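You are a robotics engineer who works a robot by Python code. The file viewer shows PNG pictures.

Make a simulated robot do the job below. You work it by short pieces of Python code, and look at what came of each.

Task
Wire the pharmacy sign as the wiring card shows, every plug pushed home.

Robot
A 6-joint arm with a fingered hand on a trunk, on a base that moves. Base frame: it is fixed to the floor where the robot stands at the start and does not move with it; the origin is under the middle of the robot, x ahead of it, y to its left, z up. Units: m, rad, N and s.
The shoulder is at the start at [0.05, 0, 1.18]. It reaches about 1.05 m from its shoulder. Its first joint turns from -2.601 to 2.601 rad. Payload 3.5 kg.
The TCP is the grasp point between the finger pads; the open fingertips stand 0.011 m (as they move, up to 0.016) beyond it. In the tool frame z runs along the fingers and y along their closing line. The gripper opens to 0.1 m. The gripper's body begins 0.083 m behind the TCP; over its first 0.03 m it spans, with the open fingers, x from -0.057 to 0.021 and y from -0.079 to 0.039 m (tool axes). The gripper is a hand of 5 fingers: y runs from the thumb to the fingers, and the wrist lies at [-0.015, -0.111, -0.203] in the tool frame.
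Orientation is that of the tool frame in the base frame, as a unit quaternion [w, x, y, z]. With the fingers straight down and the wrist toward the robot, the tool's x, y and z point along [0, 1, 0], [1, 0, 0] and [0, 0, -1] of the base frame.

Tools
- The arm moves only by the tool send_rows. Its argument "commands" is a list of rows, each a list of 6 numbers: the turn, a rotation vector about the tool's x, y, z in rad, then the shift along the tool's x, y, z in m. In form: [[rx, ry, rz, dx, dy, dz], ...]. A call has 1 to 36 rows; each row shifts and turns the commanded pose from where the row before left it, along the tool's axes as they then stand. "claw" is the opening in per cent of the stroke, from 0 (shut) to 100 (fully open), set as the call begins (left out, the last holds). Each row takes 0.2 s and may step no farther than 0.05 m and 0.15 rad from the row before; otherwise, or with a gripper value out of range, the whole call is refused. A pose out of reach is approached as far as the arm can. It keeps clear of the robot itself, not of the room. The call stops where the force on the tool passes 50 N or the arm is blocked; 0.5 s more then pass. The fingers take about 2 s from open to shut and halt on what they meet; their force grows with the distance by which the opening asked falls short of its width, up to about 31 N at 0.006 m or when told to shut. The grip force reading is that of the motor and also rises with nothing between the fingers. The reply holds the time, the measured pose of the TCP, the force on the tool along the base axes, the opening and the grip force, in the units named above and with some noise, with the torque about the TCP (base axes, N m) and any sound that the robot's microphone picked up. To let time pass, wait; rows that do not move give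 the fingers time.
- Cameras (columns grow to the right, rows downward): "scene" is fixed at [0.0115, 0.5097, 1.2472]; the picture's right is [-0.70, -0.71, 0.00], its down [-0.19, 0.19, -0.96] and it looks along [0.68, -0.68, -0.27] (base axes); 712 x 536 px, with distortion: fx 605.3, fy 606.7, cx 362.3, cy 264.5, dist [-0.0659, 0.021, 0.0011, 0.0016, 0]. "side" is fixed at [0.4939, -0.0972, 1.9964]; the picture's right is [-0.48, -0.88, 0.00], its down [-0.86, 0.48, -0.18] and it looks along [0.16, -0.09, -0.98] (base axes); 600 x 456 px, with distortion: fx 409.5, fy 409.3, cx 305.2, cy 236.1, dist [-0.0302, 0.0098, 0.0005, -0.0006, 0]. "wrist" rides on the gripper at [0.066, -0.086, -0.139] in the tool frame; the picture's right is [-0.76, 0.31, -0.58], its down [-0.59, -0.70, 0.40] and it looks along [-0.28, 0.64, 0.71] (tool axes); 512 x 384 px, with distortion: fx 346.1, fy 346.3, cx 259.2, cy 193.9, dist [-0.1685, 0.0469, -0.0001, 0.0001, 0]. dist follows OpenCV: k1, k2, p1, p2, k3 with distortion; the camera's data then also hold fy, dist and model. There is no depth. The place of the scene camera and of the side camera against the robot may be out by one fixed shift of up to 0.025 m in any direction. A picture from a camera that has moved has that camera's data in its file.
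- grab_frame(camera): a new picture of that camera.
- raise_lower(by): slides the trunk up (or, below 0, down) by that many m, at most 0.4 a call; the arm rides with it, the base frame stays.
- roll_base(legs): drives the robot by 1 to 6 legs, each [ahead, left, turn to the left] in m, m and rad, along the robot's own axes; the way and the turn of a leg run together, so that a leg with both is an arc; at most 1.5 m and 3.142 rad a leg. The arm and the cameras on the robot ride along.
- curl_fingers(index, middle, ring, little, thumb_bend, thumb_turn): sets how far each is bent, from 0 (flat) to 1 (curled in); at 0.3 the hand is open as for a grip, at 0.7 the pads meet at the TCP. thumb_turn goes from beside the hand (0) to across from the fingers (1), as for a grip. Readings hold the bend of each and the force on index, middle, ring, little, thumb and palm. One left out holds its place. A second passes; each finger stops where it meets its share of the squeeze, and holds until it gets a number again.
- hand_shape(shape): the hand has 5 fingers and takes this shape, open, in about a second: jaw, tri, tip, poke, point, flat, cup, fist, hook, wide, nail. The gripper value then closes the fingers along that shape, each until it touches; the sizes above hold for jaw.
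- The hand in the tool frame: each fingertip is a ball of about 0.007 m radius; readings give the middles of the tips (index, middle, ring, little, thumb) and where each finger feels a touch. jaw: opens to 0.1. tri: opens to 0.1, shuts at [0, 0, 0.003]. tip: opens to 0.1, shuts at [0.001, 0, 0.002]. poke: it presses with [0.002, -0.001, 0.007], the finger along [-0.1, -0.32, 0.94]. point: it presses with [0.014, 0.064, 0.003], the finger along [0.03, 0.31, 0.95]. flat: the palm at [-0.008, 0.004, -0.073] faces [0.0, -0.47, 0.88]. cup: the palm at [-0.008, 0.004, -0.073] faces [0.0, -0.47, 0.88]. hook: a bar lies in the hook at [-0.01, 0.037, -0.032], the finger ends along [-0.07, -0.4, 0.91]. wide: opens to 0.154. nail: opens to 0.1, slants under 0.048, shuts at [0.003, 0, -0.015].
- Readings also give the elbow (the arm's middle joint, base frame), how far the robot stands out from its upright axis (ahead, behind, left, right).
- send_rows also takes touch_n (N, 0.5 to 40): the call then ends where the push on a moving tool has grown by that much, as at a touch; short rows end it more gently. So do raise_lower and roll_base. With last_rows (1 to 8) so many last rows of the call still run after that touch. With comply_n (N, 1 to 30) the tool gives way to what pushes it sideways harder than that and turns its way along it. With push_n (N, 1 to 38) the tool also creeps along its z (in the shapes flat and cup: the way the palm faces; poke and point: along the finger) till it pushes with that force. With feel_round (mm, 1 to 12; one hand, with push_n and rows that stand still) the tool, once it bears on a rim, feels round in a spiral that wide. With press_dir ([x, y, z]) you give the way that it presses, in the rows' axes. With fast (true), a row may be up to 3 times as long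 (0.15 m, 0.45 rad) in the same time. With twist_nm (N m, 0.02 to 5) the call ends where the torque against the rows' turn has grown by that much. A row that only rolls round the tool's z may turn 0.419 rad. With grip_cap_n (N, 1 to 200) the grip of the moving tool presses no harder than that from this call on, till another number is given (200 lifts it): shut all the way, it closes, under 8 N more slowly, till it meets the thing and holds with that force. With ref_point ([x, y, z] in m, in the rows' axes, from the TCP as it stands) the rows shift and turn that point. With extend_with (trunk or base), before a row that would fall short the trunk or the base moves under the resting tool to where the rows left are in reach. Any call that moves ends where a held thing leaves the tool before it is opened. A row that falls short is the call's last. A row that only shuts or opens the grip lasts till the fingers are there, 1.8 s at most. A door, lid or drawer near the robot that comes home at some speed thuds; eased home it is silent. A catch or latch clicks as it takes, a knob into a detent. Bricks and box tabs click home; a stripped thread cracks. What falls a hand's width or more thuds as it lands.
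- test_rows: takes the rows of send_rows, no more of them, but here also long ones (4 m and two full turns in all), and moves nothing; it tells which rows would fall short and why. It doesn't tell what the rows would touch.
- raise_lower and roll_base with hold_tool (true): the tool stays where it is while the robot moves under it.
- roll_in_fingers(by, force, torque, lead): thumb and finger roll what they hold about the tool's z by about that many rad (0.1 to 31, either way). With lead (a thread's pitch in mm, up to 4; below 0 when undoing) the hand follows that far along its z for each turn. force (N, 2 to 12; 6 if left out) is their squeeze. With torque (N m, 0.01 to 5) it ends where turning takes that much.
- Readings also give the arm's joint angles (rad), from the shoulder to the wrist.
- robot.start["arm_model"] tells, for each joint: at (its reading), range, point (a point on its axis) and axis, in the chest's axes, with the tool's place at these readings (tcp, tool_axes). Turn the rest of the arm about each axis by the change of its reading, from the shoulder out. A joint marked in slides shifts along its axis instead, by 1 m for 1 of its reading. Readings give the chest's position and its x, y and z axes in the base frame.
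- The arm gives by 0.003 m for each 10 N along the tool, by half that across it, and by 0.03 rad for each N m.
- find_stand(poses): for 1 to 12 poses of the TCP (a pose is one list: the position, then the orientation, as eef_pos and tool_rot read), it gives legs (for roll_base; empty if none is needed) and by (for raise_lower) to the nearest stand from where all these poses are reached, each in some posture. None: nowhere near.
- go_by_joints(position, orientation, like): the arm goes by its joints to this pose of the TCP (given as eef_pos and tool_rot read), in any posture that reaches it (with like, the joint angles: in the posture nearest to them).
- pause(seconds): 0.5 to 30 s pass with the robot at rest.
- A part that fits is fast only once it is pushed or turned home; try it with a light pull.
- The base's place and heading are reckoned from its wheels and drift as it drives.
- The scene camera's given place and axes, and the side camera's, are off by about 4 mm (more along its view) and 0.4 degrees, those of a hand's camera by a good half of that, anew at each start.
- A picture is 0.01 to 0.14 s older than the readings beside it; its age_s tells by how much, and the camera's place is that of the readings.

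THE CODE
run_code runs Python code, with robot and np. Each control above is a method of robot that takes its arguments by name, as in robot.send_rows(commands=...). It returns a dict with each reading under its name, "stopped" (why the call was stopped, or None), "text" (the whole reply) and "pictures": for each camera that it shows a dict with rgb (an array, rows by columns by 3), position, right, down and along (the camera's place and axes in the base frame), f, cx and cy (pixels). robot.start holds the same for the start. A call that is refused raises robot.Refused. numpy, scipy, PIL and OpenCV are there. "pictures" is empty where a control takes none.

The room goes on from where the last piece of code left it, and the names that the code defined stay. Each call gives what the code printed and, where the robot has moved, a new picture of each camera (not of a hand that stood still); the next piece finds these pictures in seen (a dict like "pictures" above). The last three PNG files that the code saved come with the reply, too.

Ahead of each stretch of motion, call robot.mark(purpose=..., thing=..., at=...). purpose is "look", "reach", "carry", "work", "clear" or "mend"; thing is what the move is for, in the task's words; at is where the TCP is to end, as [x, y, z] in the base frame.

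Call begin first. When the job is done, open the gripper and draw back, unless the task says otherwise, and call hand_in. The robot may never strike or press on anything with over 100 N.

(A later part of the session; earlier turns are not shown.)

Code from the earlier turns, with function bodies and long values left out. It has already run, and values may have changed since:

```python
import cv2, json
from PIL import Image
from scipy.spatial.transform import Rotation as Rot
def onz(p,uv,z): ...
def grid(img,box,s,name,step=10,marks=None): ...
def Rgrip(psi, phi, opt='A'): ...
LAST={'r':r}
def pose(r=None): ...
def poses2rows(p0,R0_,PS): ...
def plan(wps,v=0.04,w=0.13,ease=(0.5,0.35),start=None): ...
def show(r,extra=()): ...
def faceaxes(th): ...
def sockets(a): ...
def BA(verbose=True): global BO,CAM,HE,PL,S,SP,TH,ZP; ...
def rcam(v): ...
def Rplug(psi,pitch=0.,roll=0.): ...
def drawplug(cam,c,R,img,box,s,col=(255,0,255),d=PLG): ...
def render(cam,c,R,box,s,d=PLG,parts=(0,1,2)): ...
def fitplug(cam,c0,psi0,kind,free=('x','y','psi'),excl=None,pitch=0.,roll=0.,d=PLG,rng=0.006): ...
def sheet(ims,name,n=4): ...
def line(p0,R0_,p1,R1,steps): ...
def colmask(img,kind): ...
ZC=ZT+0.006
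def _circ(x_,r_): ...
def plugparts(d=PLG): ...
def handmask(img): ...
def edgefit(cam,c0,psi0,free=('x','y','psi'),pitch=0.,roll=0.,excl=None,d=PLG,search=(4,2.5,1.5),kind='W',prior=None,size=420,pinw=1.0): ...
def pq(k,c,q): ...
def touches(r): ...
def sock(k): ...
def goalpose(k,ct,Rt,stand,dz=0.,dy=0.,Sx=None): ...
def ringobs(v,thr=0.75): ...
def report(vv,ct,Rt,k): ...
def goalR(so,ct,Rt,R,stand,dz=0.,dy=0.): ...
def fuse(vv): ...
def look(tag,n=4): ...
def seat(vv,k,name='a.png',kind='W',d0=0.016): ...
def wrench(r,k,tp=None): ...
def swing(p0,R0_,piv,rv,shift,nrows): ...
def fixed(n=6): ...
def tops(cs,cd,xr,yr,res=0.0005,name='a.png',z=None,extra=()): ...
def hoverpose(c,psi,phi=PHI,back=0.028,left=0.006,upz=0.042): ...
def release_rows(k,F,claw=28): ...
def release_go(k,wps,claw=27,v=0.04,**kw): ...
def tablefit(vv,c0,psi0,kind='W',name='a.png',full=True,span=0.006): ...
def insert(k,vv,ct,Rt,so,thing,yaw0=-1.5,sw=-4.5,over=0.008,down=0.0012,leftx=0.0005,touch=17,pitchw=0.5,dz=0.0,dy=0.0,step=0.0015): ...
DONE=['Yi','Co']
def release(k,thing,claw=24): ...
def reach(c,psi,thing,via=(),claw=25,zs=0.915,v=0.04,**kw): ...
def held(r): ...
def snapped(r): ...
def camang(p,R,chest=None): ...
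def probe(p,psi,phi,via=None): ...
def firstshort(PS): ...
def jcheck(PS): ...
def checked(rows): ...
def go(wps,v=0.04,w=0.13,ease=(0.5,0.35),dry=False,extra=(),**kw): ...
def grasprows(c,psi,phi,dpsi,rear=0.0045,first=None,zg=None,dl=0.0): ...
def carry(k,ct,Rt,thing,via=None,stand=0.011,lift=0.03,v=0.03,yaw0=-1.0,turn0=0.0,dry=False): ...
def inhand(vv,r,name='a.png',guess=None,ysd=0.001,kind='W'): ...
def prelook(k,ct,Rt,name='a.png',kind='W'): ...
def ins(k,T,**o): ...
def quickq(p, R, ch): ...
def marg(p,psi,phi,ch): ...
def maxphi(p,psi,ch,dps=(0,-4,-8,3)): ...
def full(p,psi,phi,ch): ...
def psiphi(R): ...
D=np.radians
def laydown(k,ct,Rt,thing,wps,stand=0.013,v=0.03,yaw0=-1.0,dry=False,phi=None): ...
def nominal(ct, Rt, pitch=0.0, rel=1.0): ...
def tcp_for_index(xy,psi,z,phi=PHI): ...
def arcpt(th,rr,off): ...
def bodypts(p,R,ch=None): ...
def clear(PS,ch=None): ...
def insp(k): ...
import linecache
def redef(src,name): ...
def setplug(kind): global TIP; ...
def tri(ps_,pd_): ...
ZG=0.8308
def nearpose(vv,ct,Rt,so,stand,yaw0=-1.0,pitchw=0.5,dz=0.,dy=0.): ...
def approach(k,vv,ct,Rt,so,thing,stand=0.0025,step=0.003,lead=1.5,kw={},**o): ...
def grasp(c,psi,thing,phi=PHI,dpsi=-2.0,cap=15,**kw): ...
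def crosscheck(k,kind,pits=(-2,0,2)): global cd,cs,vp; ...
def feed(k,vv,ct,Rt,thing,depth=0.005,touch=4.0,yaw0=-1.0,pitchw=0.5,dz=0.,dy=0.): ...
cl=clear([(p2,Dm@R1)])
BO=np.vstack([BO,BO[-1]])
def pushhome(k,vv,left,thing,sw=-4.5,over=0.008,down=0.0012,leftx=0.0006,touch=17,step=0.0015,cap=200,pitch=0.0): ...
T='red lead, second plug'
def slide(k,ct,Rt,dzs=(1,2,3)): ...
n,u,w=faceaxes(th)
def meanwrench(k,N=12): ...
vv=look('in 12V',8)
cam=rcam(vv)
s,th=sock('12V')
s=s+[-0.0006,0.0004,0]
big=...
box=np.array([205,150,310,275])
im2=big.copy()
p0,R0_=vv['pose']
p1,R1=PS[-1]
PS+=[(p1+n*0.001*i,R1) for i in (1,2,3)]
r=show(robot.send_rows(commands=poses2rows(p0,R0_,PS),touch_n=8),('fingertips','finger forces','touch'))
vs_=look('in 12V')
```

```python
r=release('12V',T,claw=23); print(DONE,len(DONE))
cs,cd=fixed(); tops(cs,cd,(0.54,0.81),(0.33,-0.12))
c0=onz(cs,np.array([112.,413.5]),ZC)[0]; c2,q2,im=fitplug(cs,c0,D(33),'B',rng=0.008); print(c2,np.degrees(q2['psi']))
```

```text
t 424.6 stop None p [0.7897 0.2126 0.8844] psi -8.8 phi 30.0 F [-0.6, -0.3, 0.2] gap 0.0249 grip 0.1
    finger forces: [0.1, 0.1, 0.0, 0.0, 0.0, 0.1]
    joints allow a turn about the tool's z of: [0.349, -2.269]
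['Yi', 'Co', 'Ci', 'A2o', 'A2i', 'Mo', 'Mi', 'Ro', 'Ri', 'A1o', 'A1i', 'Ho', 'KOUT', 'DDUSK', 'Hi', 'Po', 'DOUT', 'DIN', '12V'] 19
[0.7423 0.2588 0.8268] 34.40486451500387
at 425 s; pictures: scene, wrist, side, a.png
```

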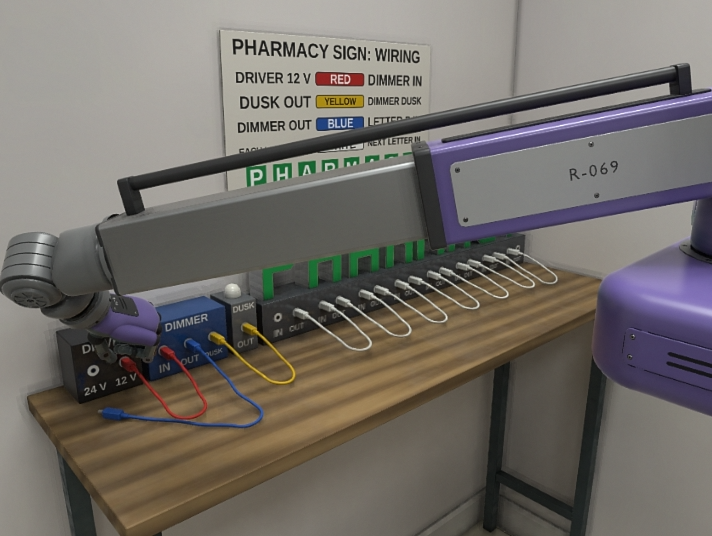

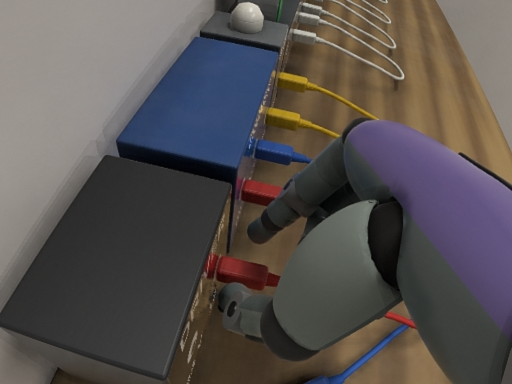

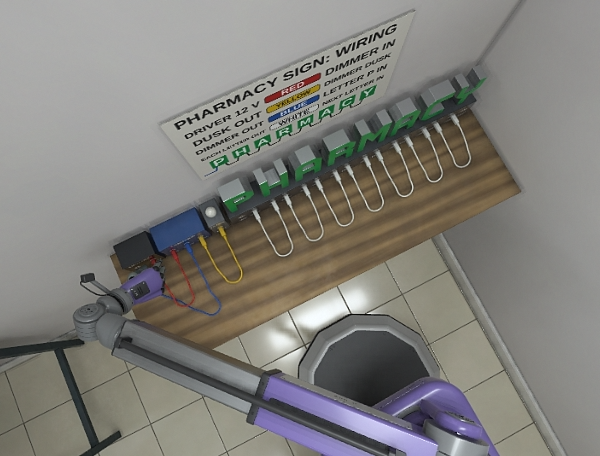

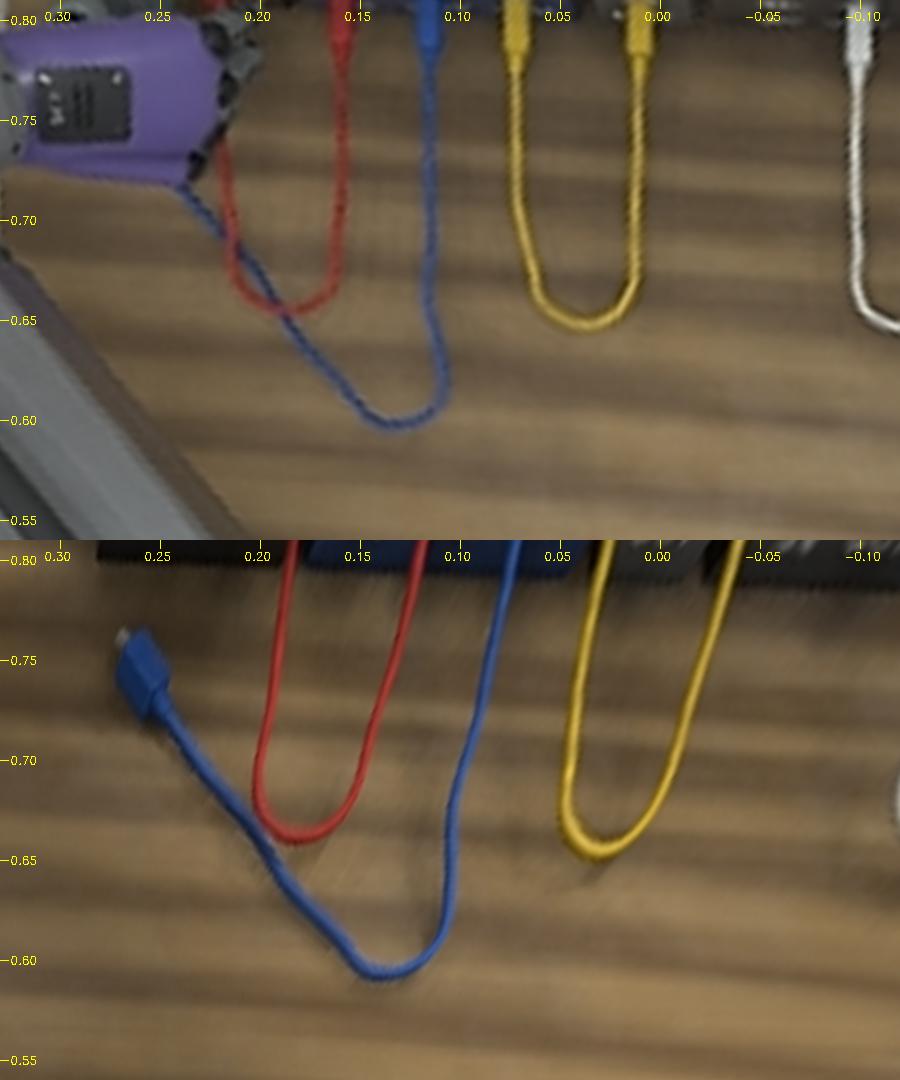

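```python
T='blue lead, second plug'
c=np.array([0.7423,0.2588,ZC]); hp=hoverpose(c,D(28),phi=D(26),back=0.02,left=0.008,upz=0.042)
p0,R0_=pose(); ps,ph=psiphi(R0_)
wps=[[0.762,0.235,0.905,ps+D(12),ph-D(1)],hp]
PS=plan(wps)[1]; print(np.round(hp,3),clear(PS),jcheck(PS)); assert jcheck(PS)[0][0]>0
robot.mark(purpose='reach',thing=T,at=[float(c[0]),float(c[1]),ZG])
r=go(wps,claw=24)
vh=look('hover Ba'); BA(False); print(BO[-1],list(vh['rings'])); c,q=tablefit(vh,c,D(34),kind='B',span=0.008)
```

```text
[0.716 0.254 0.874 0.489 0.454] (0.0384, 'hand', 0) ((0.232, 2, array([0.778, 0.221, 0.89 ])), array([-0.82,  1.33,  0.  ,  0.19, -0.8 , -1.26,  2.29]), 0.08)
t 426.3 stop None p [0.7148 0.2536 0.8755] psi 28.4 phi 26.1 F [0.0, 0.6, 0.4] gap 0.0234 grip 0.1
    joints allow a turn about the tool's z of: [1.047, -1.571]
[ 0.0002 -0.002  -0.001 ] ['Pi', '24V']
table [0.7425 0.2586 0.8266] psi 30.7 pitch -0.4 roll -2.0 [28.0, 12.0, 9.2, 2.7, 2.6] 98 0.02
at 426 s; pictures: scene, wrist, side, a.png
```

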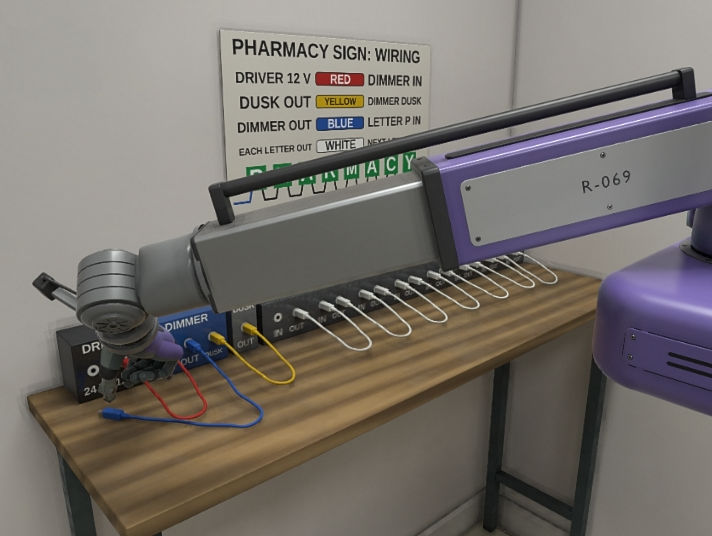

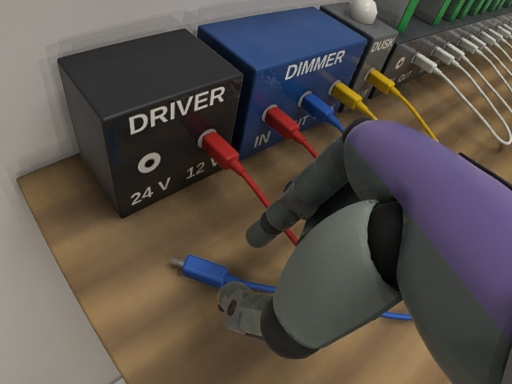

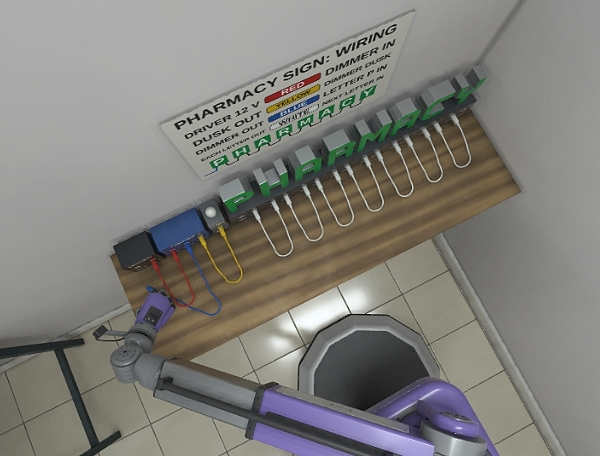

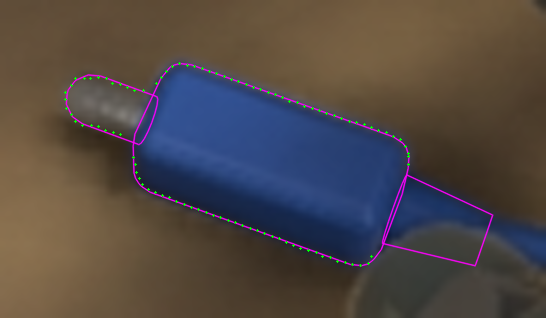

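```python
r=grasp(c,q['psi'],T,phi=D(26),dpsi=-2,rear=0.0035,dl=0.0015)
vg=look('closed',4); ct,Rt,im=inhand(vg,r,kind='B'); ctn,Rtn=nominal(ct,Rt,rel=0,pitch=2)
so=sock('Pi'); pg,psg,phg=goalpose('Pi',ctn,Rtn,0.012); p0,R0_=pose(); ps,ph=psiphi(R0_); phg=D(24.5); psg+=D(-1)
pg=goalR(so,ctn,Rtn,Rgrip(psg,phg),0.012); n,u,w=faceaxes(so[1])
wps=[[*(p0+[-0.008,0.008,0.03]),ps,ph],[0.665,0.285,0.885,D(32),ph],[0.635,0.20,1.00,D(20),ph],[0.65,0.03,1.02,D(5),D(25)],[0.70,-0.062,0.925,psg,phg],[*(pg-n*0.025+w*0.01),psg,phg],[*pg,psg,phg]]
rows,PS=plan(wps,v=0.032,ease=(0.25,0.25)); print(len(rows),pg,clear(PS),jcheck(PS),robot.test_rows(commands=rows)['text'].split('\n')[0])
```

```text
t 427.8 stop None p [0.7351 0.2582 0.8332] psi 28.6 phi 26.0 F [-1.8, -0.2, 7.5] gap 0.0232 grip 0.1
    finger forces: [0.0, 0.0, 0.1, 0.1, 6.6, 0.0]
    touch: [-, -, -, -, [-0.0034, -0.0179, 0.0113]]
    joints allow a turn about the tool's z of: [1.047, -1.571]
aimed [0.7359 0.2583 0.8308]
t 430.8 stop None p [0.7347 0.2578 0.8314] psi 28.5 phi 26.0 F [-0.8, 0.4, 3.4] gap 0.0108 grip 14.5
    mean force: [-1.66, 1.55, 6.8]
    finger forces: [14.5, 0.0, 0.1, 0.1, 16.2, 0.0]
    fingertips: [[0.0009, 0.0165, 0.0029], [-0.0082, -0.0127, -0.0347], [-0.0238, -0.0181, -0.0468], [-0.0317, -0.0172, -0.0562], [0.0048, -0.0039, 0.003]]
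    touch: [[0.0007, 0.0132, 0.0027], -, -, -, [0.0027, 0.0011, 0.0039]]
    joints allow a turn about the tool's z of: [1.047, -1.571]
held [0.7457 0.2563 0.8263] psi 30.6 pitch 3.1 roll -1.6 [28.0, 12.0, 9.2, 2.7, 2.6] 81 0.05
   rel yaw 2.1 pinch in plug [-3.9  0.3  3.5]
21 [ 0.7548 -0.056   0.8701] (0.0412, 'hand', 20) ((0.218, 2, array([0.661, 0.016, 0.996])), array([-0.42,  1.3 ,  0.  ,  0.13, -0.78, -1.35,  2.38]), 0.05) every row is in reach
at 431 s; pictures: scene, wrist, side, a.png
```

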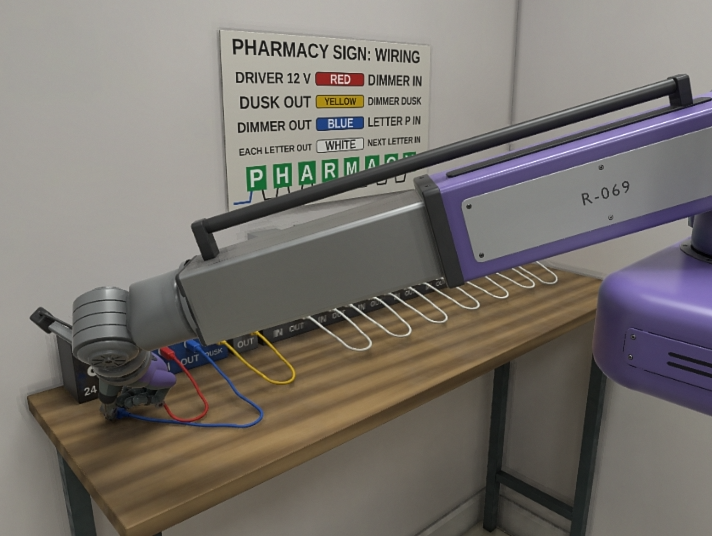

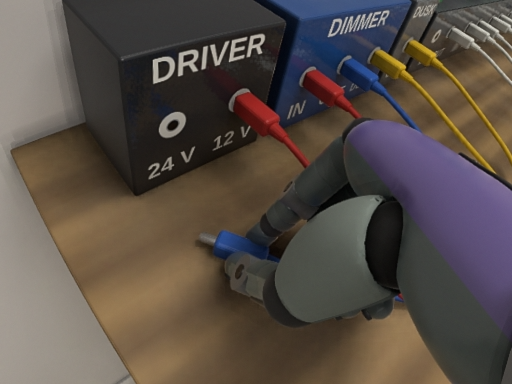

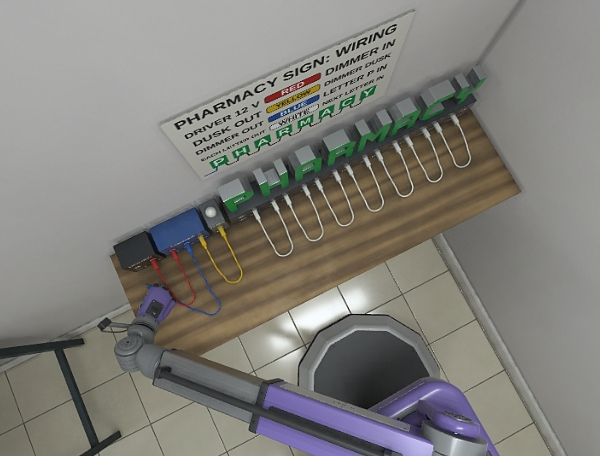

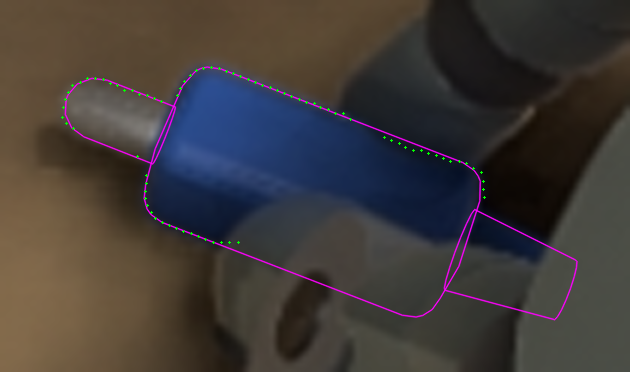

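```python
robot.mark(purpose='carry',thing=T,at=[float(a) for a in pg])
w1=[[*(p0+[-0.008,0.010,0.028]),ps,ph],[0.66,0.29,0.875,D(32),ph],[0.625,0.22,0.985,D(22),ph],[0.638,0.12,1.008,D(12),D(25.5)]]
assert jcheck(plan(w1)[1])[0][0]>0
r=go(w1,v=0.032,ease=(0.25,0.45),extra=('fingertips','finger forces'),claw=0,grip_cap_n=21)
```

```text
t 433.7 stop None p [0.6394 0.1208 1.0072] psi 12.2 phi 25.5 F [-1.2, 1.1, 0.0] gap 0.0091 grip 8.9
    finger forces: [8.1, 0.0, 0.0, 0.0, 8.1, 0.0]
    fingertips: [[0.0003, 0.0159, 0.0033], [-0.0073, -0.0148, -0.0465], [-0.0232, -0.0191, -0.0549], [-0.0325, -0.0189, -0.0627], [0.0027, -0.003, 0.0027]]
    touch: [[0.001, 0.0149, 0.0027], -, -, -, [0.0019, 0.0028, 0.0032]]
    joints allow a turn about the tool's z of: [0.873, -0.524]
at 434 s; pictures: scene, wrist, side
```

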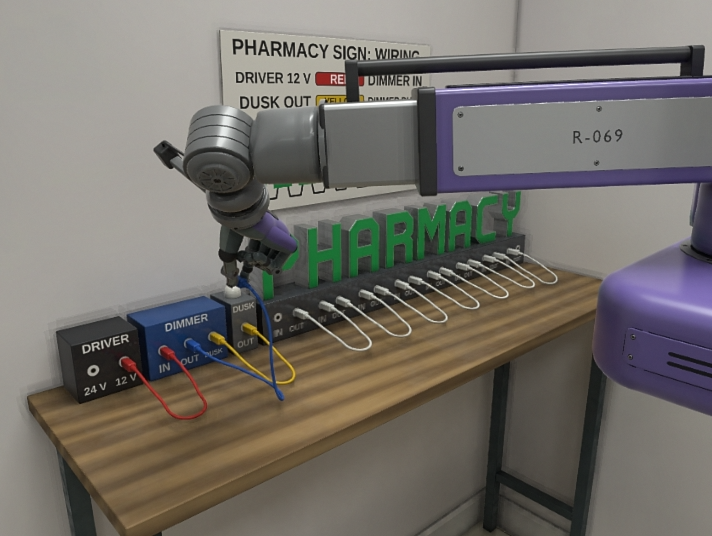

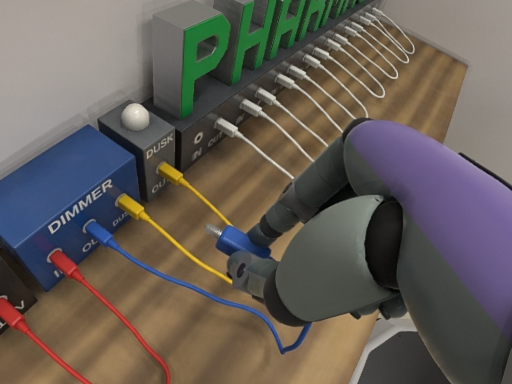

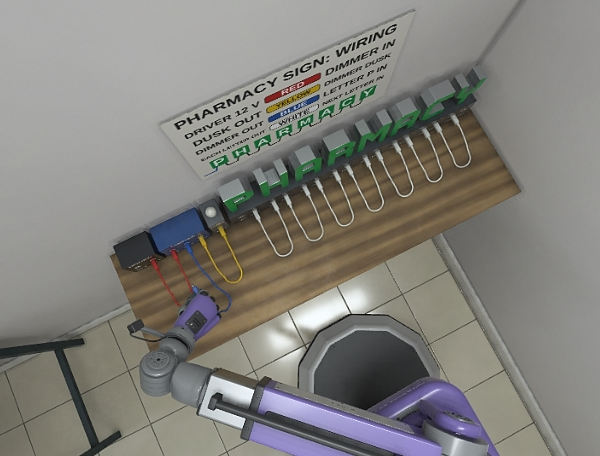

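```python
w2=[[0.648,0.01,1.0,D(5),D(25)],[0.69,-0.075,0.925,psg,phg],[*(pg-n*0.025+w*0.01),psg,phg],[*(pg-u*0.003),psg,phg]]
assert jcheck(plan(w2)[1])[0][0]>0
r=go(w2,v=0.03,ease=(0.45,0.25),extra=('fingertips','finger forces','touch'))
vp,ct,Rt,so=prelook('Pi',ctn,Rtn,kind='B')
```

```text
t 437.1 stop None p [ 0.7545 -0.0546  0.8688] psi -3.3 phi 24.3 F [0.2, 0.8, 0.3] gap 0.0063 grip 9.3
    finger forces: [8.0, 0.1, 0.1, 0.0, 8.2, 0.1]
    fingertips: [[0.0003, 0.0159, 0.0033], [-0.0073, -0.0148, -0.0465], [-0.0232, -0.0191, -0.0549], [-0.0325, -0.0189, -0.0627], [0.0027, -0.0021, 0.0024]]
    touch: [[0.0012, 0.0153, 0.0034], -, -, -, [0.0019, 0.0032, 0.0021]]
    joints allow a turn about the tool's z of: [0.873, -1.745]
held [ 0.7607 -0.0647  0.8635] psi -16.6 pitch 1.8 roll 0.2 [28.0, 12.0, 9.2, 2.7, 2.6] 78 0.15
   rel yaw -13.3 pinch in plug [-4.4  0.6  4.1]
socket seen - model [-0.3  0.2  0. ]
tip - socket: ahead -13.5 left -12.1 up -0.8 mm; axis yaw -14.3 pitch 1.8
at 438 s; pictures: scene, wrist, side, a.png
```

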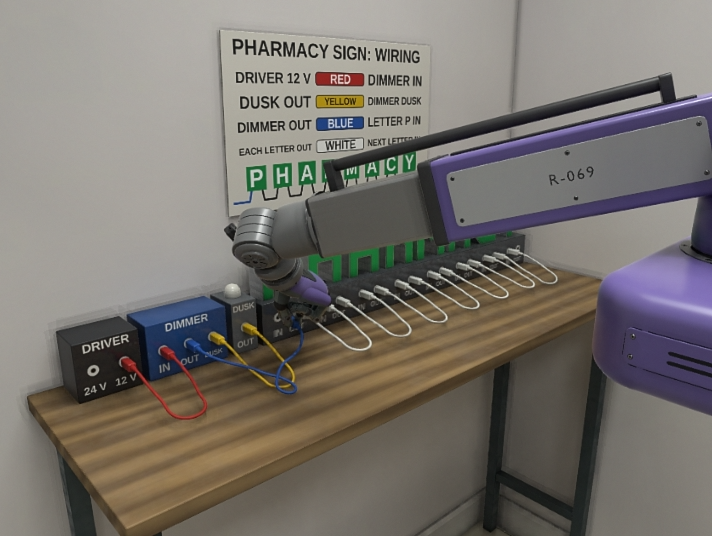

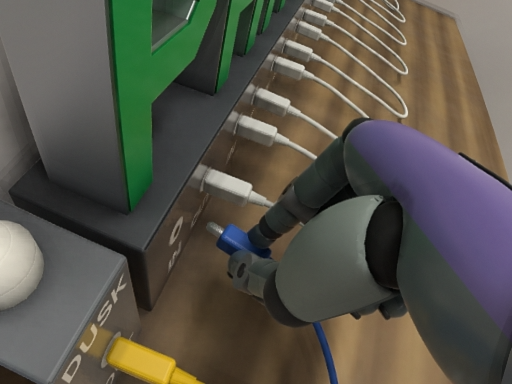

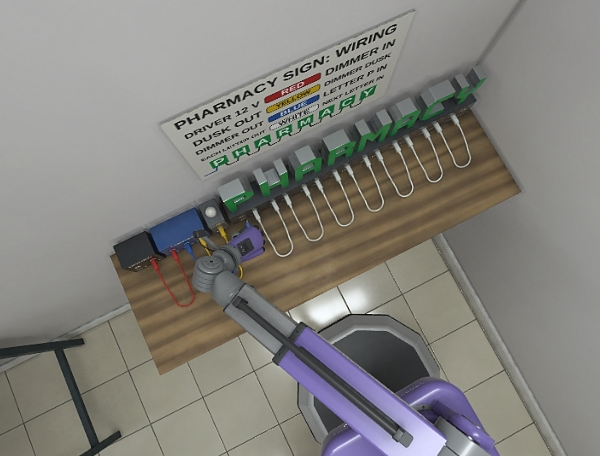

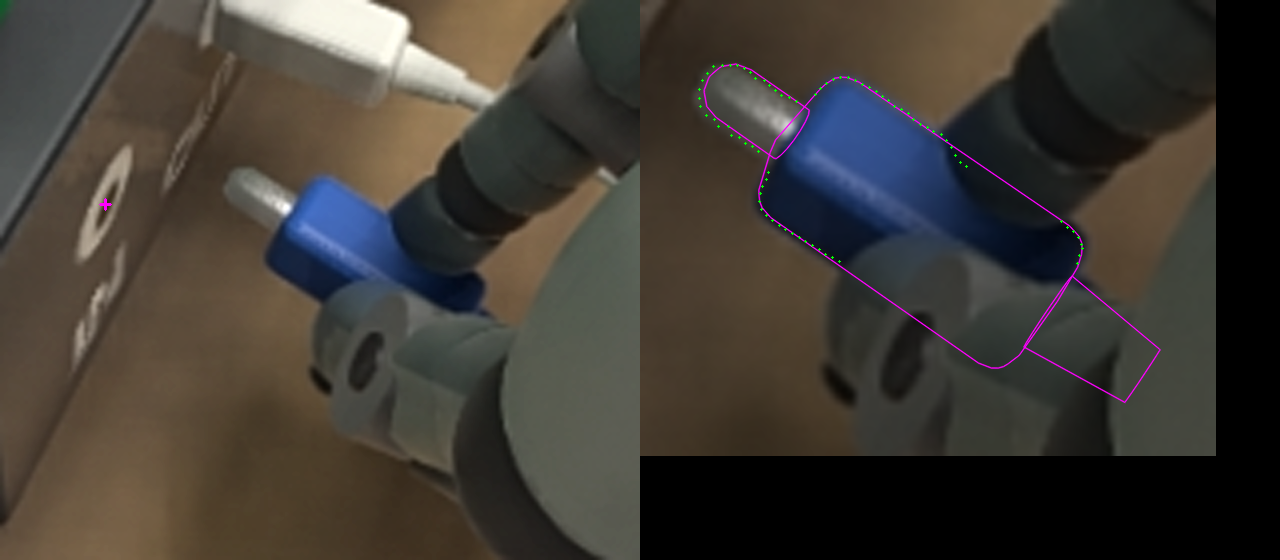

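```python
cs,cd=fixed(12); vp=look('pre Pi',8); print(LAST['r']['fingertips'],LAST['r']['touch'])
cam=rcam(vp); ex=handmask(vp['rgb']); p,R=vp['pose']; c0=p+R@ct; e=Rot.from_matrix(R@Rt).as_euler('ZYX'); ray=np.array(cam['position'])-c0; ray/=ray[2]
c1,q1,im=edgefit(cam,c0,e[0],pitch=-e[1],free=('x','y','z','psi','pitch','roll'),excl=ex,search=(3,2,1.5,1.2),kind='B',size=600); pq('free fit',c1,q1); print(q1['sd'],(c1-c0)*1000)
sl=slide('Pi',ct,Rt,dzs=(0,-2,-4))
big=np.clip(cv2.resize(vp['rgb'][205:285,195:285],None,fx=10,fy=10,interpolation=cv2.INTER_CUBIC)*1.8,0,255).astype(np.uint8); Image.fromarray(big).save('a.png')
```

```text
[[0.0003, 0.0159, 0.0033], [-0.0073, -0.0148, -0.0465], [-0.0232, -0.0191, -0.0549], [-0.0325, -0.0189, -0.0627], [0.0027, -0.0021, 0.0024]] [[0.0012, 0.0153, 0.0034], None, None, None, [0.0019, 0.0032, 0.0021]]
free fit [ 0.7619 -0.0646  0.8645] psi -22.7 pitch 3.4 roll 0.7 [28.0, 12.0, 9.2, 2.7, 2.6] 80 0.11
{'x': np.float64(0.13), 'y': np.float64(1.53), 'z': np.float64(2.39), 'psi': np.float64(1.38), 'pitch': np.float64(2.17), 'roll': np.float64(2.48)} [1.2207 0.0153 0.9544]
[0.0121 0.6021 1.    ]
at 441 s; pictures: c.png, a.png
```

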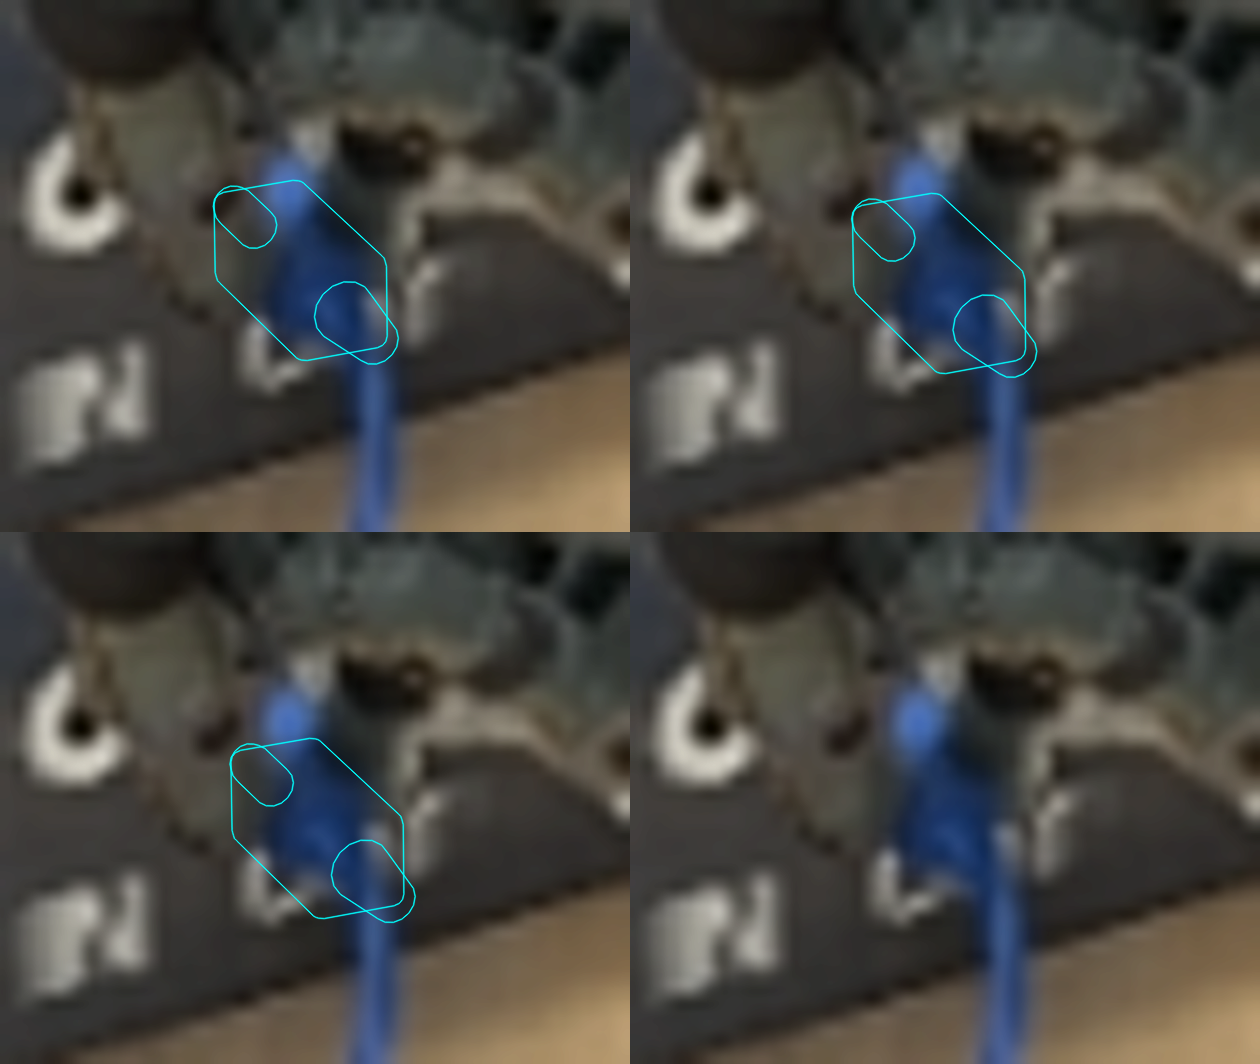

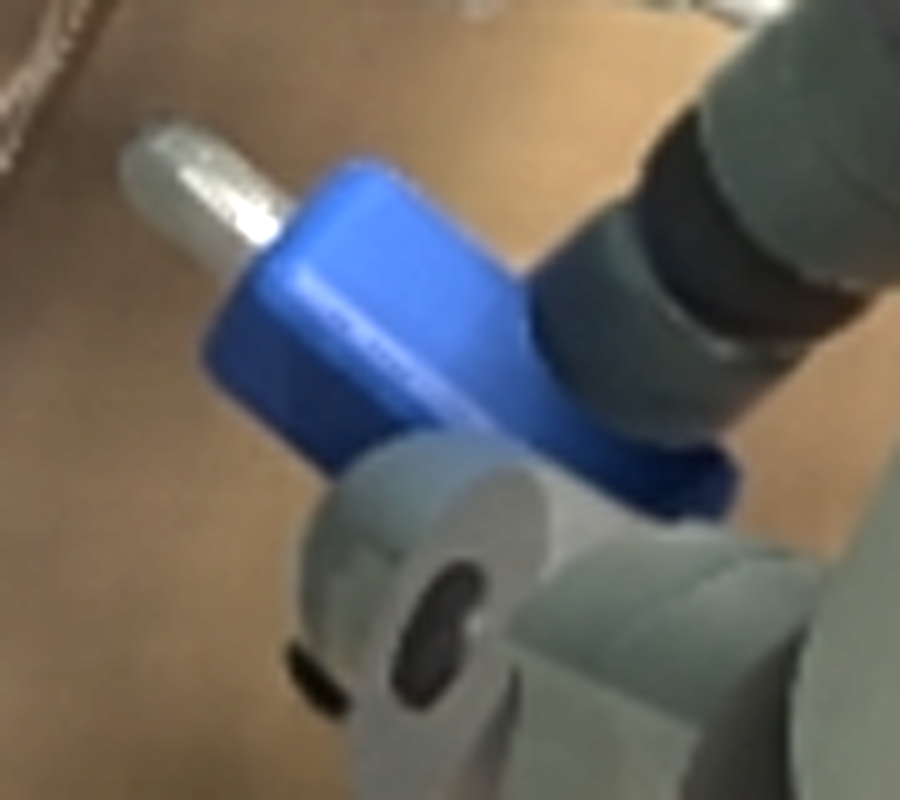

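```python
cth,Rth=R.T@(c1-p),R.T@q1['R']
def quickfit(vv,ct,Rt,kind='B',dps=(0,-4)):
    cam=rcam(vv); ex=handmask(vv['rgb']); p,R=vv['pose']; c0=p+R@ct; e=Rot.from_matrix(R@Rt).as_euler('ZYX'); best=None
    for dp in dps:
        c,q,im=edgefit(cam,c0,e[0]+D(dp),pitch=-e[1],free=('x','y','psi'),excl=ex,search=(5,3),kind=kind)
        c,q,im=edgefit(cam,c,q['psi'],pitch=-e[1],free=('x','y','z','psi','pitch','roll'),excl=ex,search=(2.5,1.5),kind=kind,size=600,prior=lambda c,Rp,q:np.array([(c[2]-c0[2])/0.0006,(q['pitch']+e[1])/0.035,q['roll']/0.15]))
        s=q['n']/(q['err']+.15)
        if best is None or s>best[0]: best=(s,c,q,im)
    s,c,q,im=best; pq('held',c,q); print('   rel yaw %.1f'%np.degrees(q['psi']-psiphi(R)[0])); return R.T@(c-p),R.T@q['R'],im
vp=look('pre Pi',2); ct,Rt,im0=quickfit(vp,cth,Rth); so=report(vp,ct,Rt,'Pi')
p1,R1=nearpose(vp,ct,Rt,so,0.0045,yaw0=0.5,pitchw=0.6); cl=clear([(p1,R1)]); print(np.degrees(psiphi(R1)),cl)
assert np.degrees(psiphi(R1)[0])<30 and cl[0]>0.005
r=approach('Pi',vp,ct,Rt,so,T,stand=0.0045,yaw0=0.5,pitchw=0.6,step=0.0028,lead=1.25)
vp=look('pre Pi',2); ct,Rt,im1=quickfit(vp,ct,Rt); so=report(vp,ct,Rt,'Pi')
sheet([im0,im1],'a.png',2)
```

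```text
held [ 0.7619 -0.0646  0.8645] psi -22.8 pitch 3.5 roll 1.0 [28.0, 12.0, 9.2, 2.7, 2.6] 73 0.14
   rel yaw -19.5
Traceback (most recent call last):
  File "code164", line 10, in <module>
    vp=look('pre Pi',2); ct,Rt,im0=quickfit(vp,cth,Rth); so=report(vp,ct,Rt,'Pi')
                                                            ~~~~~~^^^^^^^^^^^^^^^
  File "code20", line 15, in report
    so=onz(cam,vv['rings'][k],s[2])[0]; print('socket seen - model',((so-s)*1000).round(1))
       ~~~^^^^^^^^^^^^^^^^^^^^^^^^^
  File "code2", line 19, in onz
    d=ray(p,uv); t=(z-p['position'][2])/d[:,2]; return p['position']+d*t[:,None]
TypeError: 'numpy.ndarray' object is not callable
at 441 s; pictures: none, as the robot has not moved
```

```python
import ast
src2=''.join(linecache.getlines('code2')); fn=[ast.get_source_segment(src2,nd) for nd in ast.parse(src2).body if isinstance(nd,ast.FunctionDef) and nd.name=='ray']
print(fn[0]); redef(fn[0]+'\n','ray')
so=report(vp,ct,Rt,'Pi')
p1,R1=nearpose(vp,ct,Rt,so,0.0045,yaw0=0.0,pitchw=0.6); print(np.degrees(psiphi(R1)),clear([(p1,R1)]))
p2,R2=nearpose(vp,ct,Rt,so,-0.013,yaw0=0.0,pitchw=0.6); print(p2,clear([(p2,R2)]),jcheck([(p1,R1),(p2,R2)]))
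```

```text
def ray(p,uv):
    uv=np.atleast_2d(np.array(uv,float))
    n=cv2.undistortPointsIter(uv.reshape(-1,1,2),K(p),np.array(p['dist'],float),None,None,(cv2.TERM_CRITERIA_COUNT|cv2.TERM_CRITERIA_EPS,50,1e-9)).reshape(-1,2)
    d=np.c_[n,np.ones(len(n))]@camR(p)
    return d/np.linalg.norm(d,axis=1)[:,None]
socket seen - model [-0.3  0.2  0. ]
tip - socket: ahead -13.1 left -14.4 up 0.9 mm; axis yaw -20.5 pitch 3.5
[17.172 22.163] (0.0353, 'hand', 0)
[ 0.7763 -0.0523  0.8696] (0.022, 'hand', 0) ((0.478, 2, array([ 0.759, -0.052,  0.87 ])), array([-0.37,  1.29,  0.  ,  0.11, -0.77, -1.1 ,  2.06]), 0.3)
at 441 s; pictures: none, as the robot has not moved
```

```python
r=approach('Pi',vp,ct,Rt,so,T,stand=0.0045,yaw0=0.5,pitchw=0.6,step=0.0018,lead=1.2)
vp=look('pre Pi',2); ct,Rt,im1=quickfit(vp,ct,Rt); so=report(vp,ct,Rt,'Pi')
big=np.ascontiguousarray(np.clip(cv2.resize(vp['rgb'][170:290,170:300],None,fx=5,fy=5,interpolation=cv2.INTER_CUBIC)*1.4,0,255).astype(np.uint8))
sheet([big,im1],'a.png',2)
```

```text
t 441.6 stop None p [ 0.7597 -0.053   0.8695] psi 17.4 phi 22.5 F [-0.1, 0.8, 0.2] gap 0.0052 grip 9.2
    finger forces: [9.0, 0.0, 0.1, 0.0, 9.2, 0.0]
    fingertips: [[0.0013, 0.0153, 0.0023], [-0.0085, -0.0156, -0.0477], [-0.0232, -0.0191, -0.0549], [-0.0325, -0.0189, -0.0627], [0.0031, -0.0025, 0.0027]]
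    touch: [[0.0008, 0.0137, 0.0031], -, -, -, [0.0025, 0.0021, 0.0023]]
    joints allow a turn about the tool's z of: [1.396, -1.047]
held [ 0.7703 -0.0592  0.8646] psi -0.2 pitch 2.5 roll 3.5 [28.0, 12.0, 9.2, 2.7, 2.6] 71 0.19
   rel yaw -17.7
socket seen - model [0.  0.2 0. ]
tip - socket: ahead -3.8 left 0.3 up 0.6 mm; axis yaw 2.0 pitch 2.5
at 442 s; pictures: scene, wrist, side, a.png
```

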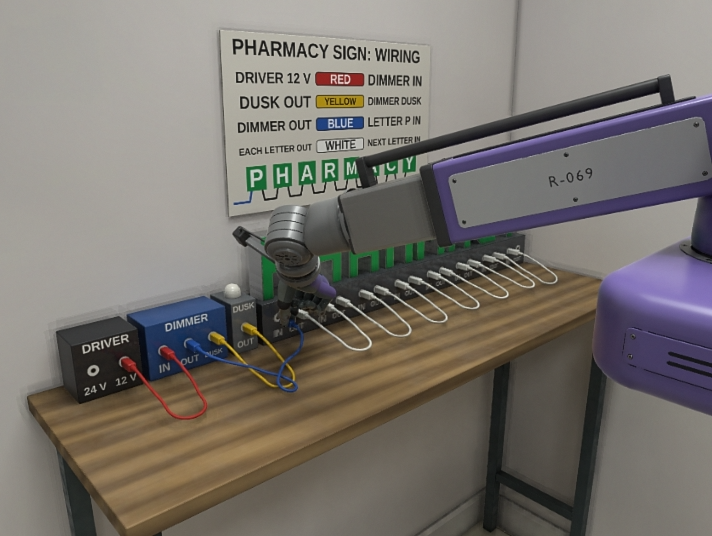

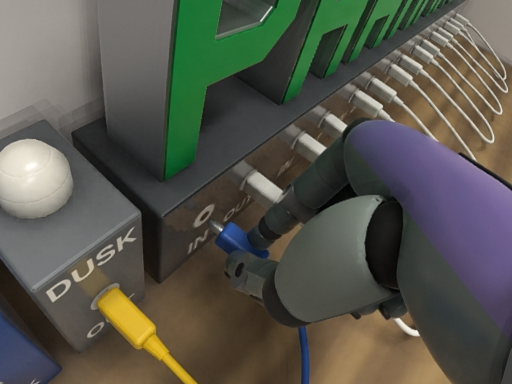

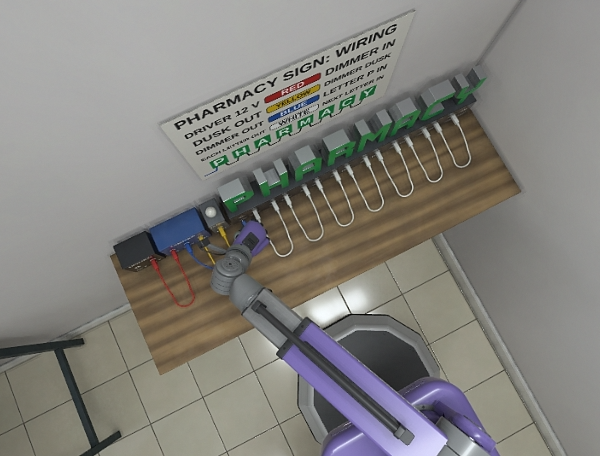

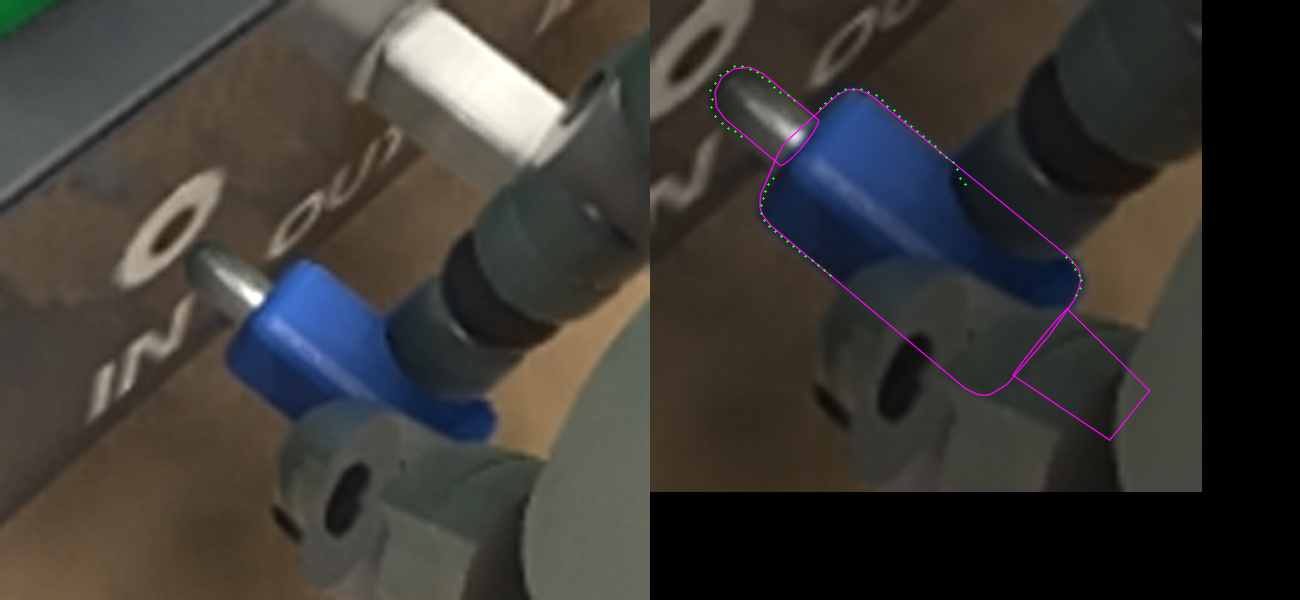

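```python
r,v2,got=feed('Pi',vp,ct,Rt,T,depth=0.0052,yaw0=0.5,pitchw=0.2,touch=4.5)
ct2,Rt2,im1=quickfit(v2,ct,Rt,dps=(0,4)); report(v2,ct2,Rt2,'Pi'); wrench(r,'Pi'); print(r['touch'])
big=np.ascontiguousarray(np.clip(cv2.resize(v2['rgb'][170:290,170:300],None,fx=5,fy=5,interpolation=cv2.INTER_CUBIC)*1.4,0,255).astype(np.uint8))
sheet([big,im1],'a.png',2)
```

```text
socket seen - model [0.  0.2 0. ]
tip - socket: ahead -3.8 left 0.3 up 0.6 mm; axis yaw 2.0 pitch 2.5
t 443.9 stop None p [ 0.7669 -0.053   0.8691] psi 16.1 phi 21.7 F [-4.0, -0.4, 0.7] gap 0.0106 grip 21.0
    finger forces: [14.4, 0.0, 0.0, 0.0, 14.9, 0.0]
    fingertips: [[0.0004, 0.0161, 0.0037], [-0.0085, -0.0156, -0.0477], [-0.0232, -0.0191, -0.0549], [-0.0325, -0.0189, -0.0627], [0.0024, -0.0017, 0.0023]]
    touch: [[0.0015, 0.0147, 0.0033], -, -, -, [0.0021, 0.0024, 0.0014]]
    joints allow a turn about the tool's z of: [1.396, -1.222]
depth 3.1 F [-4.0, -0.4, 0.7]
held [ 0.7756 -0.06    0.8645] psi 3.9 pitch 1.6 roll 4.4 [28.0, 12.0, 9.2, 2.7, 2.6] 68 0.15
   rel yaw -12.2
socket seen - model [0.8 0.6 0. ]
tip - socket: ahead 0.7 left 1.0 up 0.1 mm; axis yaw 6.2 pitch 1.6
on tool: F(n,left,up) [-4.  -0.6  0.7] M at mouth [ 0.027 -0.004  0.02 ]
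[[0.0015, 0.0147, 0.0033], None, None, None, [0.0021, 0.0024, 0.0014]]
at 444 s; pictures: scene, wrist, side, a.png
```

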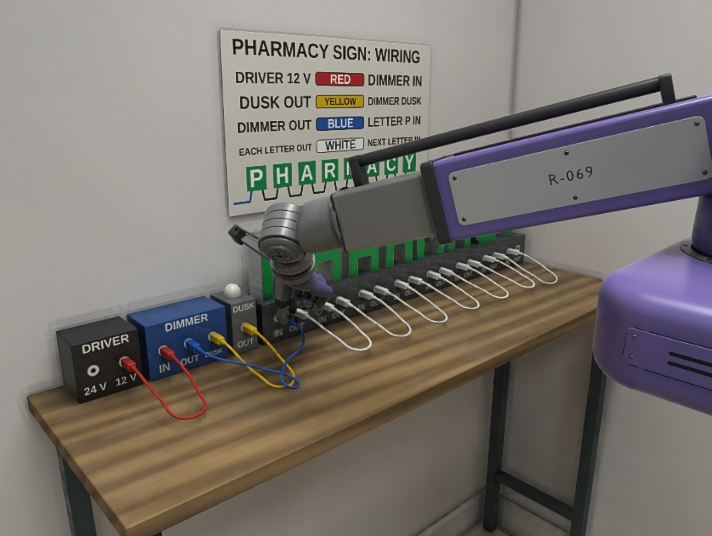

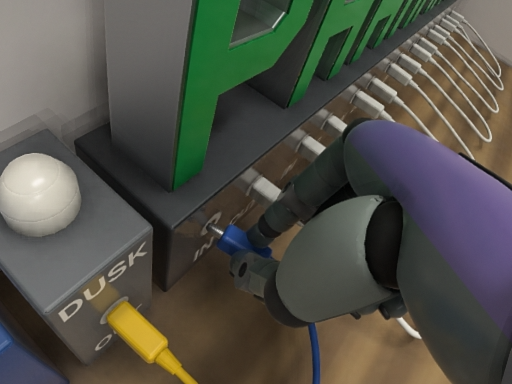

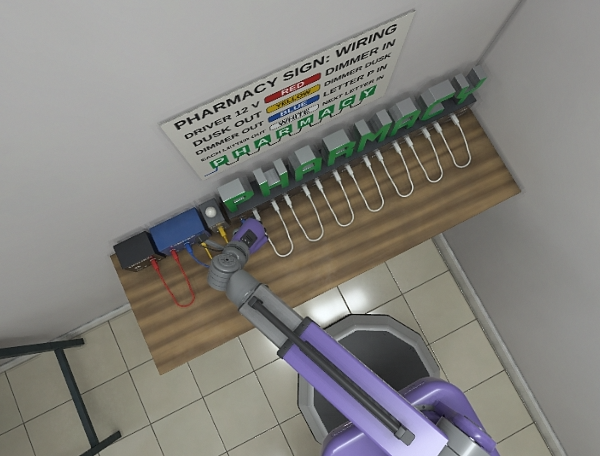

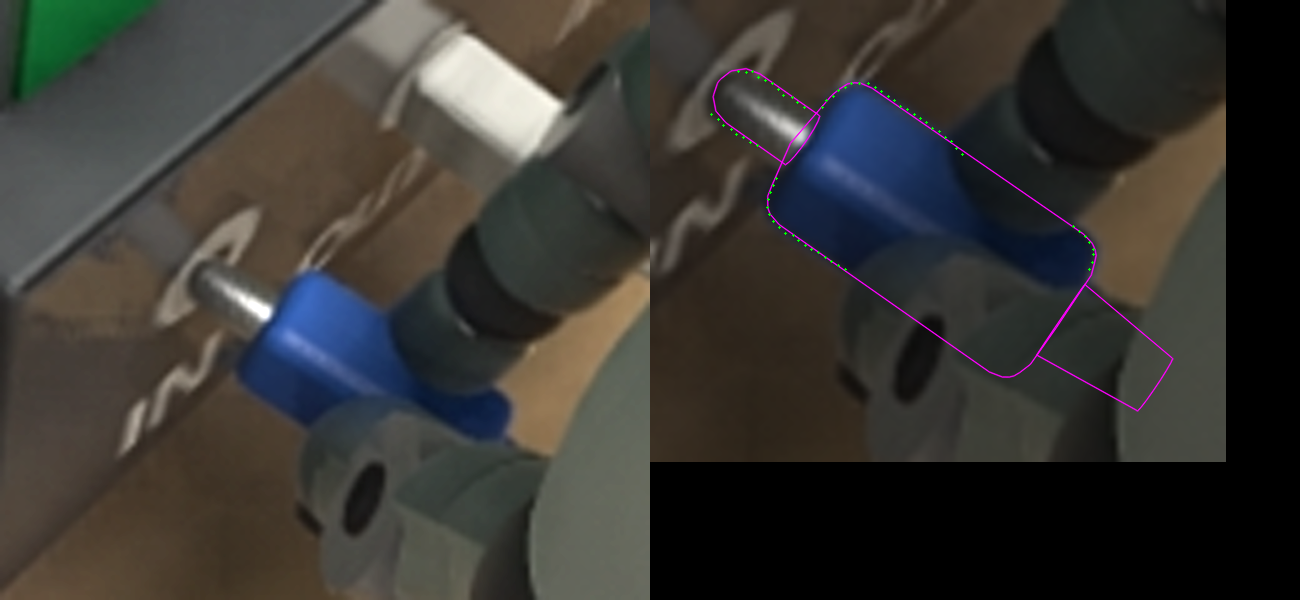

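```python
p0,R0_=v2['pose']; s,th=sock('Pi'); s=s+[0.0005,0.0004,0]; n,u,w=faceaxes(th); PS=[]
for f,d in ((0.25,0.0),(0.5,0.0004),(0.7,0.0012),(0.85,0.0024),(1.0,0.0036),(1.1,0.0048)):
    Dm=Rot.from_rotvec(w*D(-9)*f).as_matrix(); PS.append((s+Dm@(p0-s)+n*d-w*0.0003*f,Dm@R0_))
robot.mark(purpose='work',thing=T,at=[float(a) for a in PS[-1][0]+n*0.004])
r=show(robot.send_rows(commands=poses2rows(p0,R0_,PS),touch_n=8,claw=0,grip_cap_n=200),('fingertips','finger forces','touch')); wrench(r,'Pi')
if snapped(r): DONE.append('Pi')
v2=look('half Pi',3); ct2,Rt2,im1=quickfit(v2,ct2,Rt2,dps=(0,4)); report(v2,ct2,Rt2,'Pi')
big=np.ascontiguousarray(np.clip(cv2.resize(v2['rgb'][170:290,170:300],None,fx=5,fy=5,interpolation=cv2.INTER_CUBIC)*1.4,0,255).astype(np.uint8))
sheet([big,im1],'a.png',2)
```

```text
t 445.9 stop None p [ 0.7711 -0.0475  0.8696] psi 6.0 phi 21.7 F [-9.2, 0.3, 1.0] gap 0.0093 grip 31.0
    finger forces: [28.9, 0.0, 0.0, 0.0, 30.0, 0.1]
    fingertips: [[0.0013, 0.0154, 0.0036], [-0.0085, -0.0156, -0.0477], [-0.0232, -0.0191, -0.0549], [-0.0325, -0.0189, -0.0627], [0.0009, -0.0014, 0.001]]
    touch: [[0.0003, 0.015, 0.0031], -, -, -, [0.0019, 0.0034, 0.0022]]
    joints allow a turn about the tool's z of: [1.222, -1.396]
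on tool: F(n,left,up) [-9.2 -0.1  1. ] M at mouth [0.001 0.004 0.037]
held [ 0.7753 -0.0565  0.8645] psi -4.4 pitch 1.3 roll 0.8 [28.0, 12.0, 9.2, 2.7, 2.6] 64 0.17
   rel yaw -10.5
socket not seen
tip - socket: ahead 1.1 left 1.7 up 0.0 mm; axis yaw -2.1 pitch 1.3
at 446 s; pictures: scene, wrist, side, a.png
```

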